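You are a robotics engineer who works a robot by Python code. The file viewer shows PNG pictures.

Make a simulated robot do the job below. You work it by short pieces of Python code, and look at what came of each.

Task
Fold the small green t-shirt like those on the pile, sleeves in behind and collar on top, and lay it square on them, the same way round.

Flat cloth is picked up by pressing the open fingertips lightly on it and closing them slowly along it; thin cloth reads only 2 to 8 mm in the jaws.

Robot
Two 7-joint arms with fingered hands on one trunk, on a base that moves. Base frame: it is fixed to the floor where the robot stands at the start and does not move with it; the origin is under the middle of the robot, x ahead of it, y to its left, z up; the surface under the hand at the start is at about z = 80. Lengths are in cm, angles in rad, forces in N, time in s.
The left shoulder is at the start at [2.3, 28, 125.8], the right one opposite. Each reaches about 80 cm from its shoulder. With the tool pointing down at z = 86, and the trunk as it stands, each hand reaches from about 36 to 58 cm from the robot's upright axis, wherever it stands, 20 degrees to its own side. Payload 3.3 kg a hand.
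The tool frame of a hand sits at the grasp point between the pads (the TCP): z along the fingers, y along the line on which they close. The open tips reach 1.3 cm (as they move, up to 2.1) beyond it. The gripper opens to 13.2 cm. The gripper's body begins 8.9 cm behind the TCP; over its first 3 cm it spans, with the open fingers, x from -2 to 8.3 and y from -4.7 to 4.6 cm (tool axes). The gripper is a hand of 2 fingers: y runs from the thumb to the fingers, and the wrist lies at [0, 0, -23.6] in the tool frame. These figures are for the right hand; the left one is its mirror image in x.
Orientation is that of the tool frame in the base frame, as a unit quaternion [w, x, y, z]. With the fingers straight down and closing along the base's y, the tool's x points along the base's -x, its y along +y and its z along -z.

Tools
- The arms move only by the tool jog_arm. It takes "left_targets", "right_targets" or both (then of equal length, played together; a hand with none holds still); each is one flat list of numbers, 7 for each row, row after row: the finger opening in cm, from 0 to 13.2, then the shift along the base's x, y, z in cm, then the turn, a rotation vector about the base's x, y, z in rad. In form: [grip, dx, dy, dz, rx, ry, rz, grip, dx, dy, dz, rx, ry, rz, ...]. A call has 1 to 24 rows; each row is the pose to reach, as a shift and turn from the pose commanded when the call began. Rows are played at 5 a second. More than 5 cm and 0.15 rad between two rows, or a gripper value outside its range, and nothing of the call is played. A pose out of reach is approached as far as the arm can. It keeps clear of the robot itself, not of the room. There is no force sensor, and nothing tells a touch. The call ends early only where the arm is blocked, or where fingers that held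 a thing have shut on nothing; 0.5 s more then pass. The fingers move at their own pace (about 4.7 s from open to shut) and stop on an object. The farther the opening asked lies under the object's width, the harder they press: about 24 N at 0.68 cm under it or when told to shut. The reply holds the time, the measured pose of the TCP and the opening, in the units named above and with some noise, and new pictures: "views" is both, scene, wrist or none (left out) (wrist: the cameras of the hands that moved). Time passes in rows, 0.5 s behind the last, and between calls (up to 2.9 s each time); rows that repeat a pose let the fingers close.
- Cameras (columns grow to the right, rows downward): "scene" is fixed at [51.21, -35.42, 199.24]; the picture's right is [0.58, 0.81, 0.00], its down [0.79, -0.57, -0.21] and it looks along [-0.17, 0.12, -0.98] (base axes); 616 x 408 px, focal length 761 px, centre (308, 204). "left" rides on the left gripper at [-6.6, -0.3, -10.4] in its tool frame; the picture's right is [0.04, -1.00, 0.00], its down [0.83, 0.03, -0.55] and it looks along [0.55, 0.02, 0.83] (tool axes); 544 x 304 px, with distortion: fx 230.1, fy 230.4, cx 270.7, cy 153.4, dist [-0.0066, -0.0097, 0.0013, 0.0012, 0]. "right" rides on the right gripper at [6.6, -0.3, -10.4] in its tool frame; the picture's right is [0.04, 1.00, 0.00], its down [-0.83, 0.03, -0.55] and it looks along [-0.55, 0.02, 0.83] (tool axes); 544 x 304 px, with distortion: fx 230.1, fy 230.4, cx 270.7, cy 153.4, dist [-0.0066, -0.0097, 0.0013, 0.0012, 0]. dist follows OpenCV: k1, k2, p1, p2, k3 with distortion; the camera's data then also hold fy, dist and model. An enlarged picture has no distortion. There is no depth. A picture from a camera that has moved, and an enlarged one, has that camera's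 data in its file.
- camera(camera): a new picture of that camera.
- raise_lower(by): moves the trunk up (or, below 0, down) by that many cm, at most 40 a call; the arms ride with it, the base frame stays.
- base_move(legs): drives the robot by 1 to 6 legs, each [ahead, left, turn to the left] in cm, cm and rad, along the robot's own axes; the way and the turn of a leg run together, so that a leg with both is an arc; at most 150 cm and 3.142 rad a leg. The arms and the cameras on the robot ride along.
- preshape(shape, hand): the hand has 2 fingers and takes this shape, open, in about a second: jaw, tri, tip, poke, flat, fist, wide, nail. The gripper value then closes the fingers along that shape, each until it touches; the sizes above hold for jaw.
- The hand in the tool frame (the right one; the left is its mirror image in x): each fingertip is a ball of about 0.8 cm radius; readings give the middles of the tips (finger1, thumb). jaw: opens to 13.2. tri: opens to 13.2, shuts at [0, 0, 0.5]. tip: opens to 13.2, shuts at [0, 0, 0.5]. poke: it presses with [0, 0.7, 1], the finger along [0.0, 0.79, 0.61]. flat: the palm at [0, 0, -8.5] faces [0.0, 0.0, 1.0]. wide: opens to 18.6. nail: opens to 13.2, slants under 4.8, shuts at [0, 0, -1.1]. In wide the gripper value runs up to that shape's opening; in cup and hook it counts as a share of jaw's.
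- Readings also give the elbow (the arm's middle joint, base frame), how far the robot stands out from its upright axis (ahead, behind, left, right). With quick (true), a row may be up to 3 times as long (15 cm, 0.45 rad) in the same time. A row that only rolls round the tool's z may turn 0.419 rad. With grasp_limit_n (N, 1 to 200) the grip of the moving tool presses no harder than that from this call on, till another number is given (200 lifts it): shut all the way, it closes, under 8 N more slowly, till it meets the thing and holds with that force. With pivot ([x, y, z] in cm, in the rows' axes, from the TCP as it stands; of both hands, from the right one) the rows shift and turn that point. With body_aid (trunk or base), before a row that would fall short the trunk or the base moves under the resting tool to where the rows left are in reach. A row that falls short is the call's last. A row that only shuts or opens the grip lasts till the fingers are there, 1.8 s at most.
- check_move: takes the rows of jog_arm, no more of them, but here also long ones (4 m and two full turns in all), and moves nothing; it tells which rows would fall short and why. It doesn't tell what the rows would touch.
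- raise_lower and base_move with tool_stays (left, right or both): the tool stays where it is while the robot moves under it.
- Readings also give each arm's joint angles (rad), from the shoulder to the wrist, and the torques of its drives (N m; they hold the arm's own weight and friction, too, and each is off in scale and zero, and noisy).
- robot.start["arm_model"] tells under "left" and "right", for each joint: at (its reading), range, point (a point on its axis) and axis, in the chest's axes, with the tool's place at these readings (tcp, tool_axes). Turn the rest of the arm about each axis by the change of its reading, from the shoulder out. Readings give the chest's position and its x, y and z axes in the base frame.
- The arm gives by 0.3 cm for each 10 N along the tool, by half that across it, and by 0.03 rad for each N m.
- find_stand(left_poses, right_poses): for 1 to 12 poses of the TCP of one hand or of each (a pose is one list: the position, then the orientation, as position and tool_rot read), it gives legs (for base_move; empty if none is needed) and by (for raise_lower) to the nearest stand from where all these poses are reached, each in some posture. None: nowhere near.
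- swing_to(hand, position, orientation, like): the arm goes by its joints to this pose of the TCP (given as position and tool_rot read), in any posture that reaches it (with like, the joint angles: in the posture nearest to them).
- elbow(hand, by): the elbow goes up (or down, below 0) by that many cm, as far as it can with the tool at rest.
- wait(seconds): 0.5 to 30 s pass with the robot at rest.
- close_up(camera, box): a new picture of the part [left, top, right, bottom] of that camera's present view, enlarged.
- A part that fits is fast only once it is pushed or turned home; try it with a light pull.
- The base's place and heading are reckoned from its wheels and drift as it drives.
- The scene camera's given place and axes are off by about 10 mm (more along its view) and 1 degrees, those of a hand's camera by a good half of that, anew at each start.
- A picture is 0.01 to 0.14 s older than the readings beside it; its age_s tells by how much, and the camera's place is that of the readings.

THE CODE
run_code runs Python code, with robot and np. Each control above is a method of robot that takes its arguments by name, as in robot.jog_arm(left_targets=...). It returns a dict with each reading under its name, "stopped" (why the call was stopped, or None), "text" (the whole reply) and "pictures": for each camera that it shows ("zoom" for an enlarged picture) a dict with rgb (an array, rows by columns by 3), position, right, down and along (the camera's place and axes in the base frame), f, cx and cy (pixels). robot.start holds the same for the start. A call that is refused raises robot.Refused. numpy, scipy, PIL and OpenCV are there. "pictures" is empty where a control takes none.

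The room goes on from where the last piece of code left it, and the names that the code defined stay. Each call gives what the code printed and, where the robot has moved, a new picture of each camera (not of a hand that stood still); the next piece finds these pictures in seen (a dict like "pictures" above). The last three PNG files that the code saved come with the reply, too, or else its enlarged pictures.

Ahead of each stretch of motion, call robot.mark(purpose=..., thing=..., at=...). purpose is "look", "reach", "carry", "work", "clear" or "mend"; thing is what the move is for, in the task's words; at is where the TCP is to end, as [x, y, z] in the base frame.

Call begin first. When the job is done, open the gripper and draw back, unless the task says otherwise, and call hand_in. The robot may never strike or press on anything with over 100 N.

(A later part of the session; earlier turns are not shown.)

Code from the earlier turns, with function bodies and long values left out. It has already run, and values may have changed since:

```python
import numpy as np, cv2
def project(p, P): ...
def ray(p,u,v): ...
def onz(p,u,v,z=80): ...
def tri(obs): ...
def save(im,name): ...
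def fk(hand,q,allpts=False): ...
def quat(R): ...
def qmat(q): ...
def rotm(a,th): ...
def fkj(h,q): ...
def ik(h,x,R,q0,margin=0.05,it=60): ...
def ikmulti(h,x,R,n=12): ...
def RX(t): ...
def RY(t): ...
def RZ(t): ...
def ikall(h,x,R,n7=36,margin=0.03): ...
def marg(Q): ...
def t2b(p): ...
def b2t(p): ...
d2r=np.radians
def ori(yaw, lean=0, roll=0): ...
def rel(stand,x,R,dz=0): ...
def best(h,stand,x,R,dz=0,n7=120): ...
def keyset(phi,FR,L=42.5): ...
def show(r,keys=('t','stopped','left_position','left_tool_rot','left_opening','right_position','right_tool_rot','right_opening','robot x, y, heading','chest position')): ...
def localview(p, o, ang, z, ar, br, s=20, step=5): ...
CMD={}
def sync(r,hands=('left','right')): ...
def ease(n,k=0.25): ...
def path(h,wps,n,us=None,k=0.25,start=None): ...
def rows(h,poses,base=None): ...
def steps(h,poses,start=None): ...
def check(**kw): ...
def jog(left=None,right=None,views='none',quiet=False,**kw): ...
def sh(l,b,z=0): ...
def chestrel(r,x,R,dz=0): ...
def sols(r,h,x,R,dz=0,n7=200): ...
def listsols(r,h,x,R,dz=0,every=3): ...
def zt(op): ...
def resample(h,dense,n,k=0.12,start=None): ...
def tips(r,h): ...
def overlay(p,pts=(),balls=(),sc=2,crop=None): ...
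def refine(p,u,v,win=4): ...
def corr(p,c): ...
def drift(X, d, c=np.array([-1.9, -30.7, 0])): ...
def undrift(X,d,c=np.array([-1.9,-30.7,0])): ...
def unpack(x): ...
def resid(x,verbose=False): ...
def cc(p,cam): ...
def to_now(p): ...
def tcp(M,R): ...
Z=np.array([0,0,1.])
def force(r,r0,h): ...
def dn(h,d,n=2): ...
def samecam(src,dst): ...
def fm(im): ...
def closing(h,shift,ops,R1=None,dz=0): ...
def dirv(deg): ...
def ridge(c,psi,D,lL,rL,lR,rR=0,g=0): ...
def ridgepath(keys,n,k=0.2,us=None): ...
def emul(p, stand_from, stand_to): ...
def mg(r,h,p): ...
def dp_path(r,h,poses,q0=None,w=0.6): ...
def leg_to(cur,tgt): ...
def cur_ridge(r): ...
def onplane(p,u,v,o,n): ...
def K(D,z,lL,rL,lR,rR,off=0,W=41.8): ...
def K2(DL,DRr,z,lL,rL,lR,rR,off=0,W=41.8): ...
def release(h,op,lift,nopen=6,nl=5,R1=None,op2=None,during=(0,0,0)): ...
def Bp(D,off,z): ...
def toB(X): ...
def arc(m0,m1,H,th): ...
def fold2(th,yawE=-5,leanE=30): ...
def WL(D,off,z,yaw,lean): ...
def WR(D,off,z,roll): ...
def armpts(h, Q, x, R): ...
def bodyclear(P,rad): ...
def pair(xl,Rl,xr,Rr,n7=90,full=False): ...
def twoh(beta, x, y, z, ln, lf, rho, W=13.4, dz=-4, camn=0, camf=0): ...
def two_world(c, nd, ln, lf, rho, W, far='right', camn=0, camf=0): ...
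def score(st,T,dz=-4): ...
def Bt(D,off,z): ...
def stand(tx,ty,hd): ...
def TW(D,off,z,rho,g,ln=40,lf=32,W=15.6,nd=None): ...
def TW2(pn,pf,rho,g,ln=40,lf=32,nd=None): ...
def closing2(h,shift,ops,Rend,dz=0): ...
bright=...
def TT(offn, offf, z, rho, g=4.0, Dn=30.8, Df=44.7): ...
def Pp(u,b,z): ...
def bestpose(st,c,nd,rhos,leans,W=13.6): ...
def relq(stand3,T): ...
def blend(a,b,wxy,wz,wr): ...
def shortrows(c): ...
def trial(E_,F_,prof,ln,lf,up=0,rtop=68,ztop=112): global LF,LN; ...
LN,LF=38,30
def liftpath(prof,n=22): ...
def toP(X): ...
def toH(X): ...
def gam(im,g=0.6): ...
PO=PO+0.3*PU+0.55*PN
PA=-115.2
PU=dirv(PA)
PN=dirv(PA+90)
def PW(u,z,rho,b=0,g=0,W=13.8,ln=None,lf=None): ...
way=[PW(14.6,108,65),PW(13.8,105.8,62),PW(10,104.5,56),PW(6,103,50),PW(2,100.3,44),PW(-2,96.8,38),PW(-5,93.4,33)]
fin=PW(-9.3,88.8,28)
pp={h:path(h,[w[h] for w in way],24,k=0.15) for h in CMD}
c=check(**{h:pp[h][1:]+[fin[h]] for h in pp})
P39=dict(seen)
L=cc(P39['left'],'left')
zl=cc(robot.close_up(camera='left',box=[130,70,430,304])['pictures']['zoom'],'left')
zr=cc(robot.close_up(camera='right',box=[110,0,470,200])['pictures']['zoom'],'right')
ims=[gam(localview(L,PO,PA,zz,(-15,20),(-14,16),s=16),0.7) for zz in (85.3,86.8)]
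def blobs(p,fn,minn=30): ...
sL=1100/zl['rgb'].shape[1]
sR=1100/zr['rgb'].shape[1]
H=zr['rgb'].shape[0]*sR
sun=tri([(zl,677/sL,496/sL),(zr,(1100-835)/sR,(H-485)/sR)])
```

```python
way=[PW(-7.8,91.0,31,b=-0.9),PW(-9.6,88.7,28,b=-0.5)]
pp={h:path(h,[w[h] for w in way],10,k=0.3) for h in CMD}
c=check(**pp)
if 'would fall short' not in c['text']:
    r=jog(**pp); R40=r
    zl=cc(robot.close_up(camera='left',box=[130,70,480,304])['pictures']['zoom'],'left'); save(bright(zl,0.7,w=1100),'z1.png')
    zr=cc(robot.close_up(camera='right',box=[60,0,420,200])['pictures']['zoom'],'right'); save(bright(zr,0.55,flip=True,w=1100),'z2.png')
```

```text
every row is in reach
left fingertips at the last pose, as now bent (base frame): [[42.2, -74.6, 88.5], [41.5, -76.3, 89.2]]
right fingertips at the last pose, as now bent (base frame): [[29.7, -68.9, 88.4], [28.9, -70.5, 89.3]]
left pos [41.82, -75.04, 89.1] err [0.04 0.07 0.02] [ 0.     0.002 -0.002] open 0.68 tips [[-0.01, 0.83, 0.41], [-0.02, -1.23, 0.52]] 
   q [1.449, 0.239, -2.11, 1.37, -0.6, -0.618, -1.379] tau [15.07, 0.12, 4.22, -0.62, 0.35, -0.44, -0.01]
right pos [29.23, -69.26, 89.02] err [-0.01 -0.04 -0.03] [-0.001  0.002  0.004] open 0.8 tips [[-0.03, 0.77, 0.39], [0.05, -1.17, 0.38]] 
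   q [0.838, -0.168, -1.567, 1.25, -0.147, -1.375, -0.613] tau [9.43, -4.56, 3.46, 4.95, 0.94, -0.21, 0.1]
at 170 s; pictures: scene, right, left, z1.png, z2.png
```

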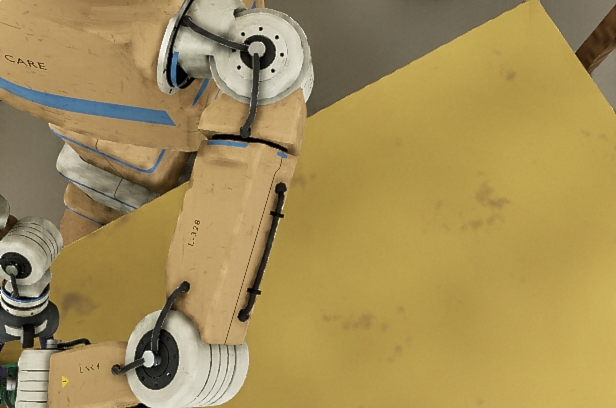

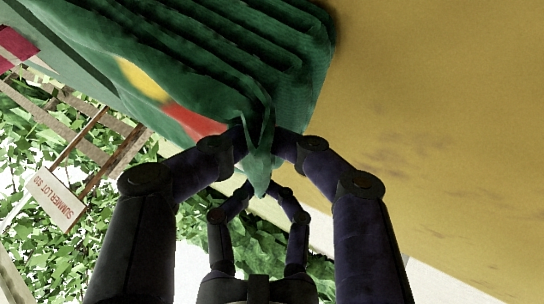

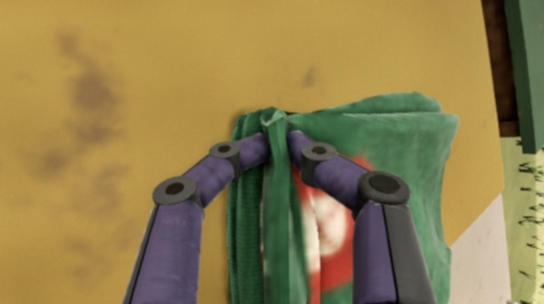

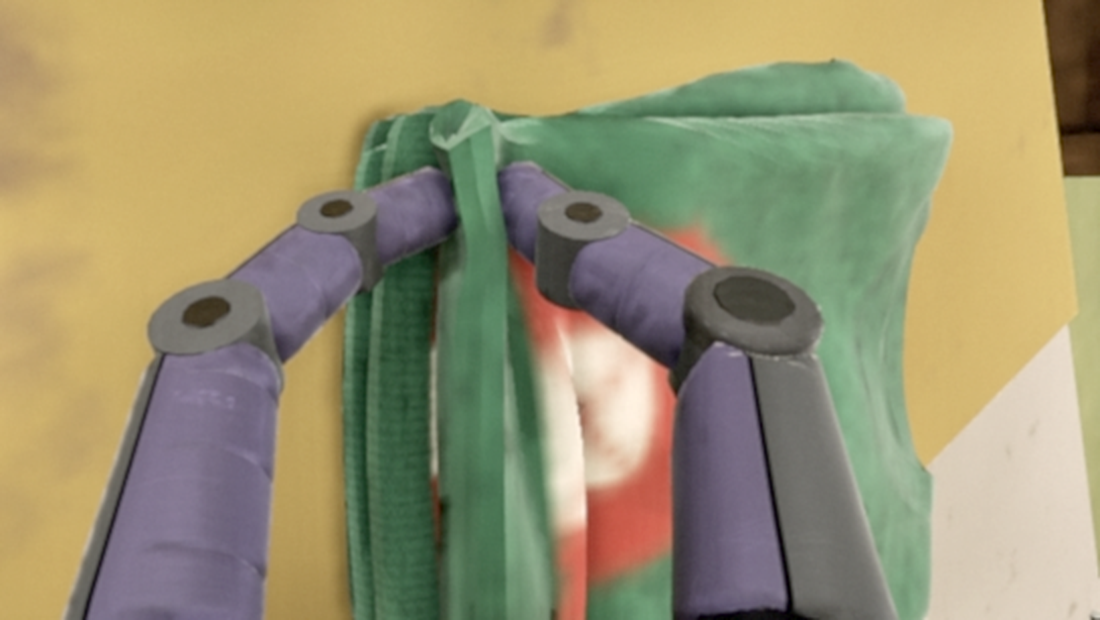

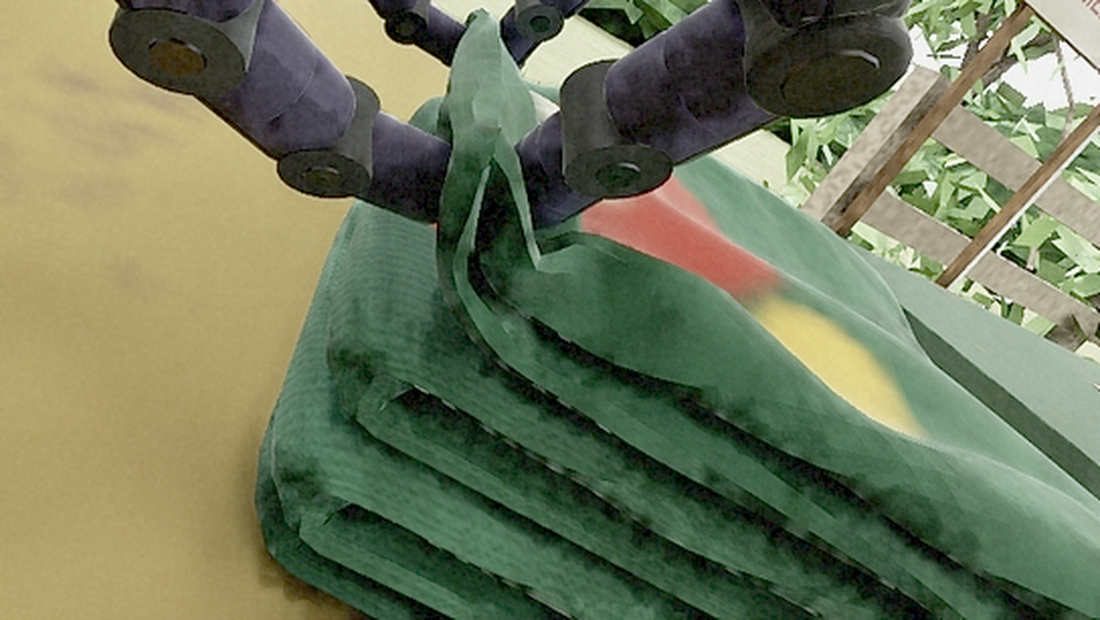

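```python
sL=1100/zl['rgb'].shape[1]; sR=1100/zr['rgb'].shape[1]; H=zr['rgb'].shape[0]*sR
for zz in (86,87,88): print(zz,'far tip',toP(onz(zl,950/sL,122/sL,zz)),'near tip',toP(onz(zl,932/sL,478/sL,zz)),'lower far',toP(onz(zl,835/sL,58/sL,zz-0.5)),toP(onz(zl,700/sL,77/sL,zz-0.5)),'top far edge',toP(onz(zl,700/sL,116/sL,zz)))
for zz in (88,88.5): print('sun',toP(onz(zr,(1100-838)/sR,(H-365)/sR,zz)))
print('near edges',[toP(onz(zr,(1100-u)/sR,(H-v)/sR,z_)) for u,v,z_ in [(700,480,86.2),(900,600,86.2),(700,410,87.5),(900,520,87.5),(600,490,85.3)]])
ims=[gam(localview(zl,PO,PA,zz,(-15,20),(-14,16),s=16),0.7) for zz in (86,87.5)]
save(np.hstack(ims),'pile_local.png')
```

```text
86 far tip [17.16  9.23 86.  ] near tip [16.19 -7.39 86.  ] lower far [ 9.24 11.67 85.5 ] [ 1.5  10.46 85.5 ] top far edge [ 0.92  9.03 86.  ]
87 far tip [14.91  9.07 87.  ] near tip [14.   -6.42 87.  ] lower far [ 7.59 11.35 86.5 ] [ 0.35 10.22 86.5 ] top far edge [-0.23  8.88 87.  ]
88 far tip [12.65  8.9  88.  ] near tip [11.81 -5.44 88.  ] lower far [ 5.93 11.03 87.5 ] [-0.79  9.98 87.5 ] top far edge [-1.37  8.73 88.  ]
sun [ 1.78 -4.15 88.  ]
sun [ 0.39 -5.73 88.5 ]
near edges [array([-3.08, -9.05, 86.2 ]), array([ 1.37, -9.59, 86.2 ]), array([-4.02, -9.03, 87.5 ]), array([ 0.53, -9.2 , 87.5 ]), array([-4.83, -9.45, 85.3 ])]
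at 170 s; pictures: pile_local.png
```

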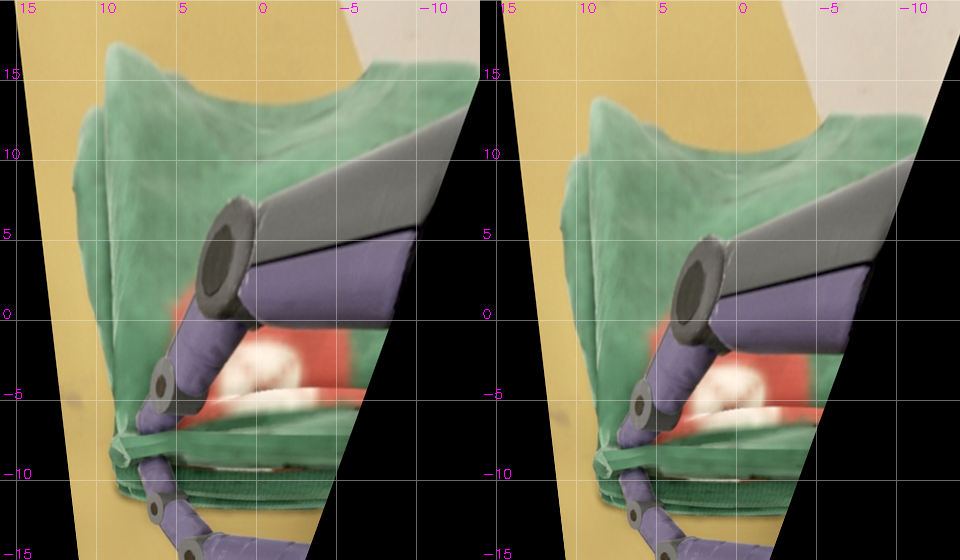

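```python
def PLow(u,z,rho,g,b=-0.5,W=13.8):
    # place of the lower (robot side) tip given
    T=PW(u,z,rho,b=b,g=g,W=W)
    for h in T:
        y=T[h][1][:,1]; y=y if y@PU>0 else -y; T[h][0]=T[h][0]+y*(max(g,0.4)/2+0.85)
    return T
lo=np.mean([toP(min(tips(R40,h),key=lambda t:t[2])) for h in CMD],0); print(lo)
u0=-9.6-1.05*np.cos(d2r(28)); z0=88.7-1.05*np.sin(d2r(28))
for rh in (28,24,20,16):
    seq=[PLow(u0,z0,28,0.4+3.2*(i+1)/7) for i in range(7)]
    pp={h:[w[h] for w in seq] for h in CMD}
    e=PLow(u0-3.4,z0-0.3,rh,3.6)
    for h in pp: pp[h]+=path(h,[e[h]],6,start=pp[h][-1],k=0.3)
    c=check(**pp)
    if 'would fall short' not in c['text']:
        print(rh); rh_now=rh
        robot.mark(purpose='clear',thing='folded green t-shirt on the pile',at=e['left'][0].round(1).tolist())
        r=jog(**pp); R41=r
        zl=cc(robot.close_up(camera='left',box=[180,70,530,304])['pictures']['zoom'],'left'); save(bright(zl,0.7,w=1100),'z1.png')
        zr=cc(robot.close_up(camera='right',box=[40,0,400,200])['pictures']['zoom'],'right'); save(bright(zr,0.55,flip=True,w=1100),'z2.png')
        break
```

```text
[-10.37   -0.535  88.4  ]
right hand would fall short: row 12, 13 (row 12: the arm would meet the robot's body; short by 0.8 cm and 0.0 rad; no clear posture reaches the last pose from here; it does with the base 7.1 cm ahead and 7.1 to the left; it does with the tool turned by [0.227, -0.017, 0.14] rad about the base axes; with body_aid the robot looks for a place from which the rows are in reach)
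left fingertips at the last pose, as now bent (base frame): [[43.1, -72.9, 88.8], [42.3, -74.5, 89.7]]
right fingertips at the last pose, as now bent (base frame): [[30.5, -67.1, 88.9], [29.8, -68.7, 89.8]]
every row is in reach
left fingertips at the last pose, as now bent (base frame): [[43.0, -72.9, 88.7], [42.3, -74.6, 89.4]]
right fingertips at the last pose, as now bent (base frame): [[30.5, -67.1, 88.7], [29.7, -68.8, 89.6]]
24
left pos [42.59, -73.39, 89.38] err [ 0.01  0.02 -0.  ] [-0.003 -0.    -0.004] open 3.57 tips [[0.05, 2.63, 0.43], [0.06, -2.68, 0.47]] 
   q [1.489, 0.241, -2.128, 1.41, -0.693, -0.6, -1.33] tau [14.9, -0.33, 4.5, -0.73, 0.29, -0.37, 0.08]
right pos [30.01, -67.61, 89.36] err [-0.03 -0.09  0.02] [-0.003  0.005  0.001] open 3.46 tips [[-0.03, 2.67, 0.53], [0.01, -2.61, 0.5]] 
   q [0.81, -0.183, -1.515, 1.265, -0.159, -1.368, -0.613] tau [9.31, -5.23, 3.36, 4.88, 1.04, -0.04, 0.12]
at 173 s; pictures: scene, right, left, z1.png, z2.png
```

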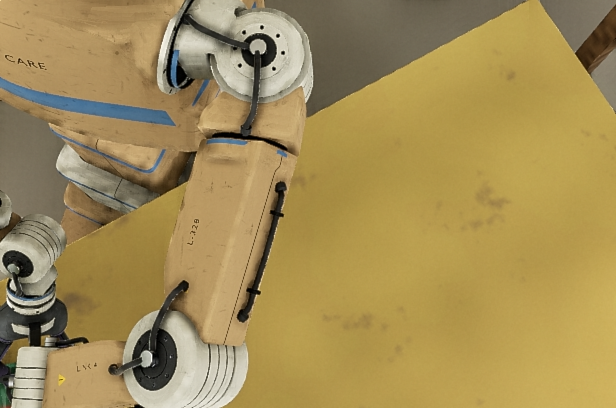

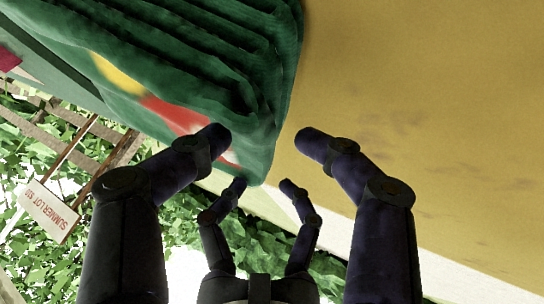

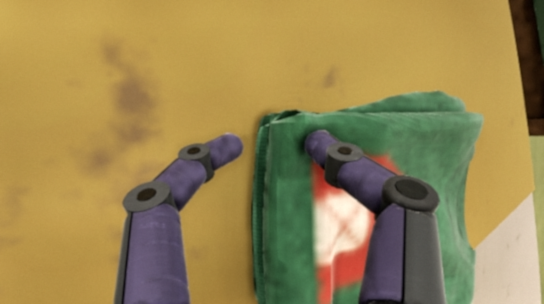

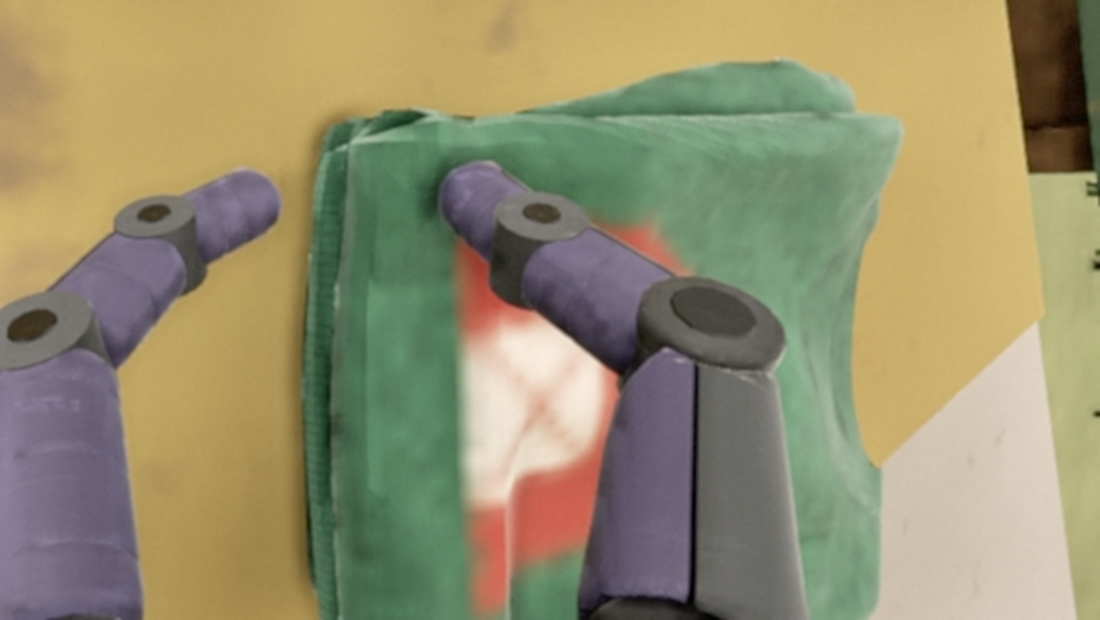

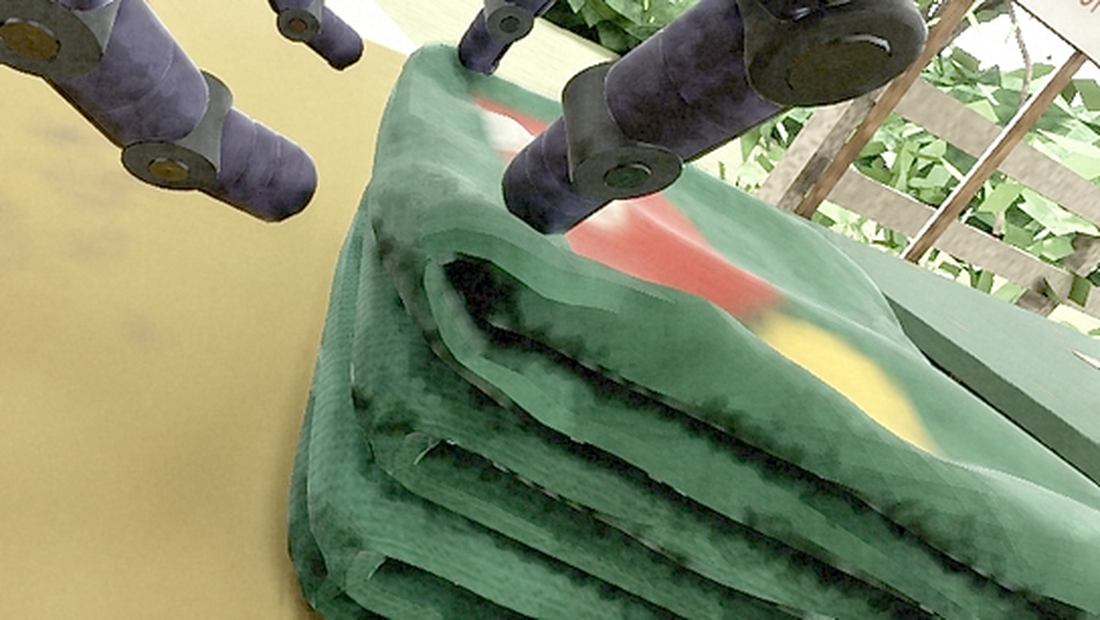

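```python
print([[toP(t) for t in tips(R41,h)] for h in CMD])
pat={h:[CMD[h][0]-1.9*Z+0.2*PU,CMD[h][1],3.6] for h in CMD}
pp={h:path(h,[pat[h]],4,k=0.4) for h in CMD}
RLv=ori(-55,35); RRv=ori(-45,12)
endL=[Pp(-0.5,2.5,104),RLv,13.2]; endR=[Pp(-4,-21,101),RRv,13.2]
for h,e in (('left',endL),('right',endR)):
    w=[CMD[h][0]+2.5*Z+1.2*PU,CMD[h][1],4.6]
    pp[h]+=path(h,[w,e],19,start=pp[h][-1],k=0.2,us=[0.22,1])
print([steps(h,pp[h]) for h in pp]); c=check(**pp)
if 'would fall short' not in c['text']:
    robot.mark(purpose='clear',thing='folded green t-shirt on the pile',at=endL[0].round(1).tolist())
    r=jog(**pp); R42=r
```

```text
[[array([-13.94,   6.33,  87.94]), array([-9.07,  6.32, 90.08])], [array([-13.84,  -7.35,  87.9 ]), array([-9.03, -7.39, 90.07])]]
[(np.float64(1.49), 0.055), (np.float64(1.88), 0.063)]
right hand would fall short: row 3, 4, 5, 12, 13, 14, 15, 16, 17, 18, 19, 20, 21, 22, 23 (row 3: the arm would meet the robot's body; short by 0.7 cm and 0.0 rad; another posture of the arm reaches the last pose; with body_aid the robot looks for a place from which the rows are in reach)
left fingertips at the last pose, as now bent (base frame): [[36.8, -80.7, 103.6], [32.5, -83.7, 103.6]]
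right fingertips at the last pose, as now bent (base frame): [[16.7, -67.1, 100.5], [13.0, -70.7, 100.5]]
at 173 s; pictures: scene
```

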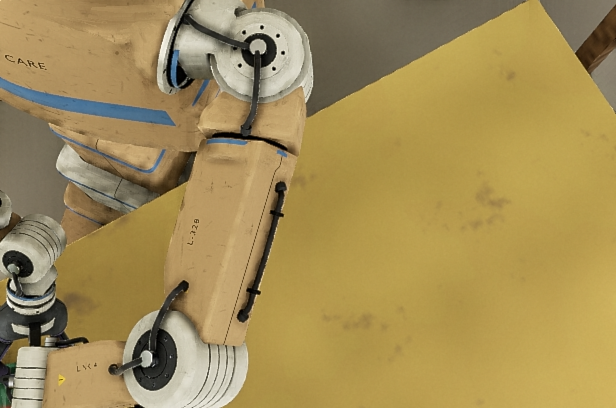

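```python
def PUp(u,z,rho,g,b=-0.5,W=13.8):
    T=PW(u,z,rho,b=b,g=g,W=W)
    for h in T:
        y=T[h][1][:,1]; y=y if y@PU>0 else -y; T[h][0]=T[h][0]-y*(g/2+0.85)
    return T
pat=PUp(-8.8,88.15,14,3.6); w=PUp(-8.0,92.5,14,4.6)
done=False
for eR in ([Pp(4,-22,97),ori(-45,35,-10),13.2],[Pp(8,-22,96),ori(-50,45,-10),13.2],[Pp(8,-20,95),ori(-55,50),13.2]):
    pp={h:path(h,[pat[h]],5,k=0.4) for h in CMD}
    for h,e in (('left',endL),('right',eR)):
        pp[h]+=path(h,[w[h],e],19,start=pp[h][-1],k=0.2,us=[0.22,1])
    print([steps(h,pp[h]) for h in pp]); c=check(**pp)
    if 'would fall short' not in c['text']:
        robot.mark(purpose='clear',thing='folded green t-shirt on the pile',at=endL[0].round(1).tolist())
        r=jog(**pp); R42=r; break
```

```text
[(np.float64(1.64), 0.058), (np.float64(2.6), 0.058)]
every row is in reach
left fingertips at the last pose, as now bent (base frame): [[36.8, -80.7, 103.6], [32.5, -83.7, 103.6]]
right fingertips at the last pose, as now bent (base frame): [[12.4, -74.1, 96.2], [8.8, -77.7, 97.1]]
left pos [34.53, -81.88, 103.92] err [ 0.01  0.09 -0.08] [-0.001 -0.     0.001] open 13.19 tips [[0.0, 7.31, 0.43], [-0.06, -7.51, 0.45]] 
   q [1.792, -0.208, -2.066, 1.002, -1.068, -0.133, -1.799] tau [16.04, 2.08, 3.41, -2.16, 0.21, -0.44, 0.05]
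right pos [10.46, -75.68, 96.95] err [ 0.03 -0.07 -0.05] [ 0.001 -0.001  0.006] open 13.11 tips [[0.01, 7.4, 0.54], [0.02, -7.48, 0.49]] 
   q [0.337, 0.229, -0.756, 2.147, -0.216, -1.77, -0.885] tau [6.65, -1.38, 1.98, 6.09, 0.53, 0.39, 0.13]
at 179 s; pictures: scene, right, left
```

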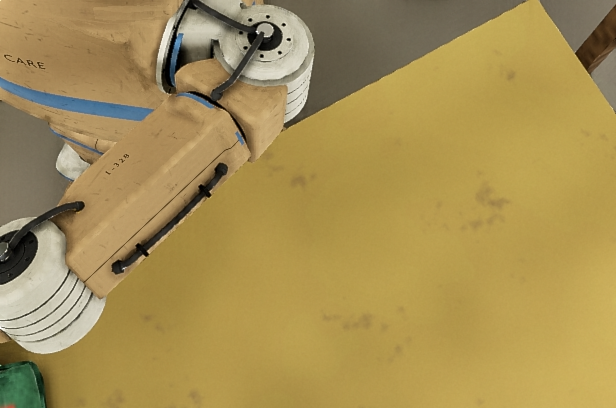

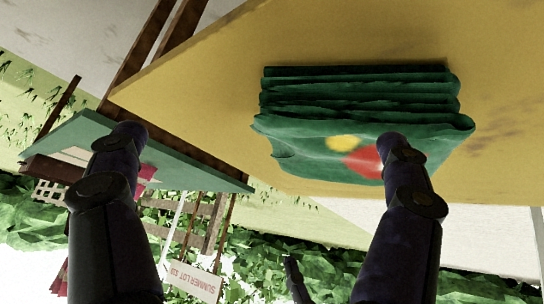

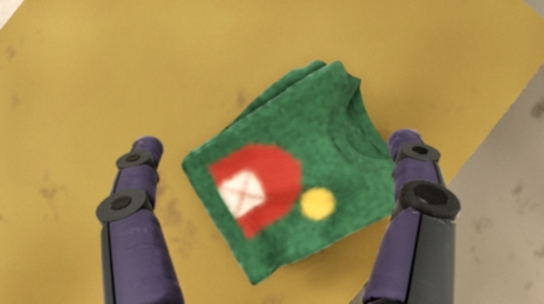

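```python
P42=dict(seen)
zl=cc(robot.close_up(camera='left',box=[150,40,430,304])['pictures']['zoom'],'left')
zr=cc(robot.close_up(camera='right',box=[235,45,490,205])['pictures']['zoom'],'right'); save(bright(zr,0.55,flip=True,w=1100),'z2.png')
zs=robot.close_up(camera='scene',box=[0,340,102,408])['pictures']['zoom']; save(bright(zs,0.8,w=700),'z3.png')
im=gam(localview(zl,PO,PA,87.8,(-15,18),(-15,15),s=26),0.75)
outline=[(-10.7,9.0),(-10.7,-9.6),(11.5,-9.6),(13.8,-5.2),(12.6,0),(13.7,5.3),(11,10.2),(-10.7,9.0)]
cv2.polylines(im,[np.array([[(15-b)*26,(18-u)*26] for u,b in outline],np.int32)],False,(255,255,0),1)
save(im,'z1.png')
```

```text
at 179 s; pictures: z2.png, z3.png, z1.png
```

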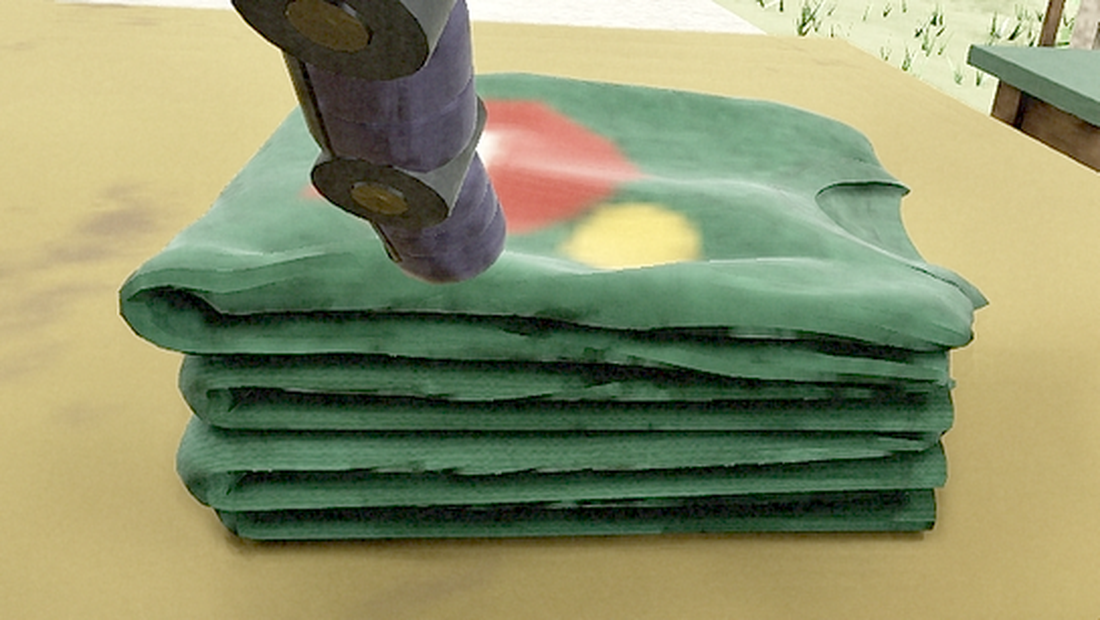

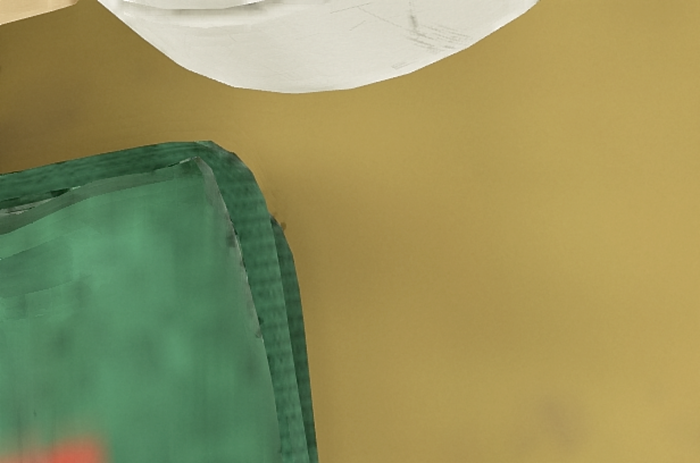

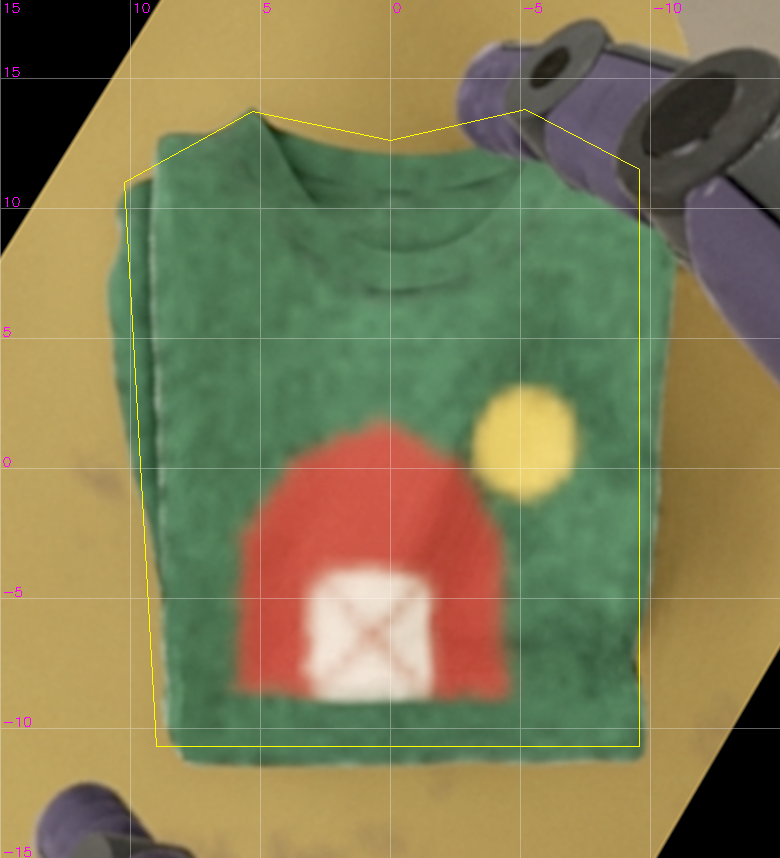

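Request:
hand_in()

```text
Handed in.
```

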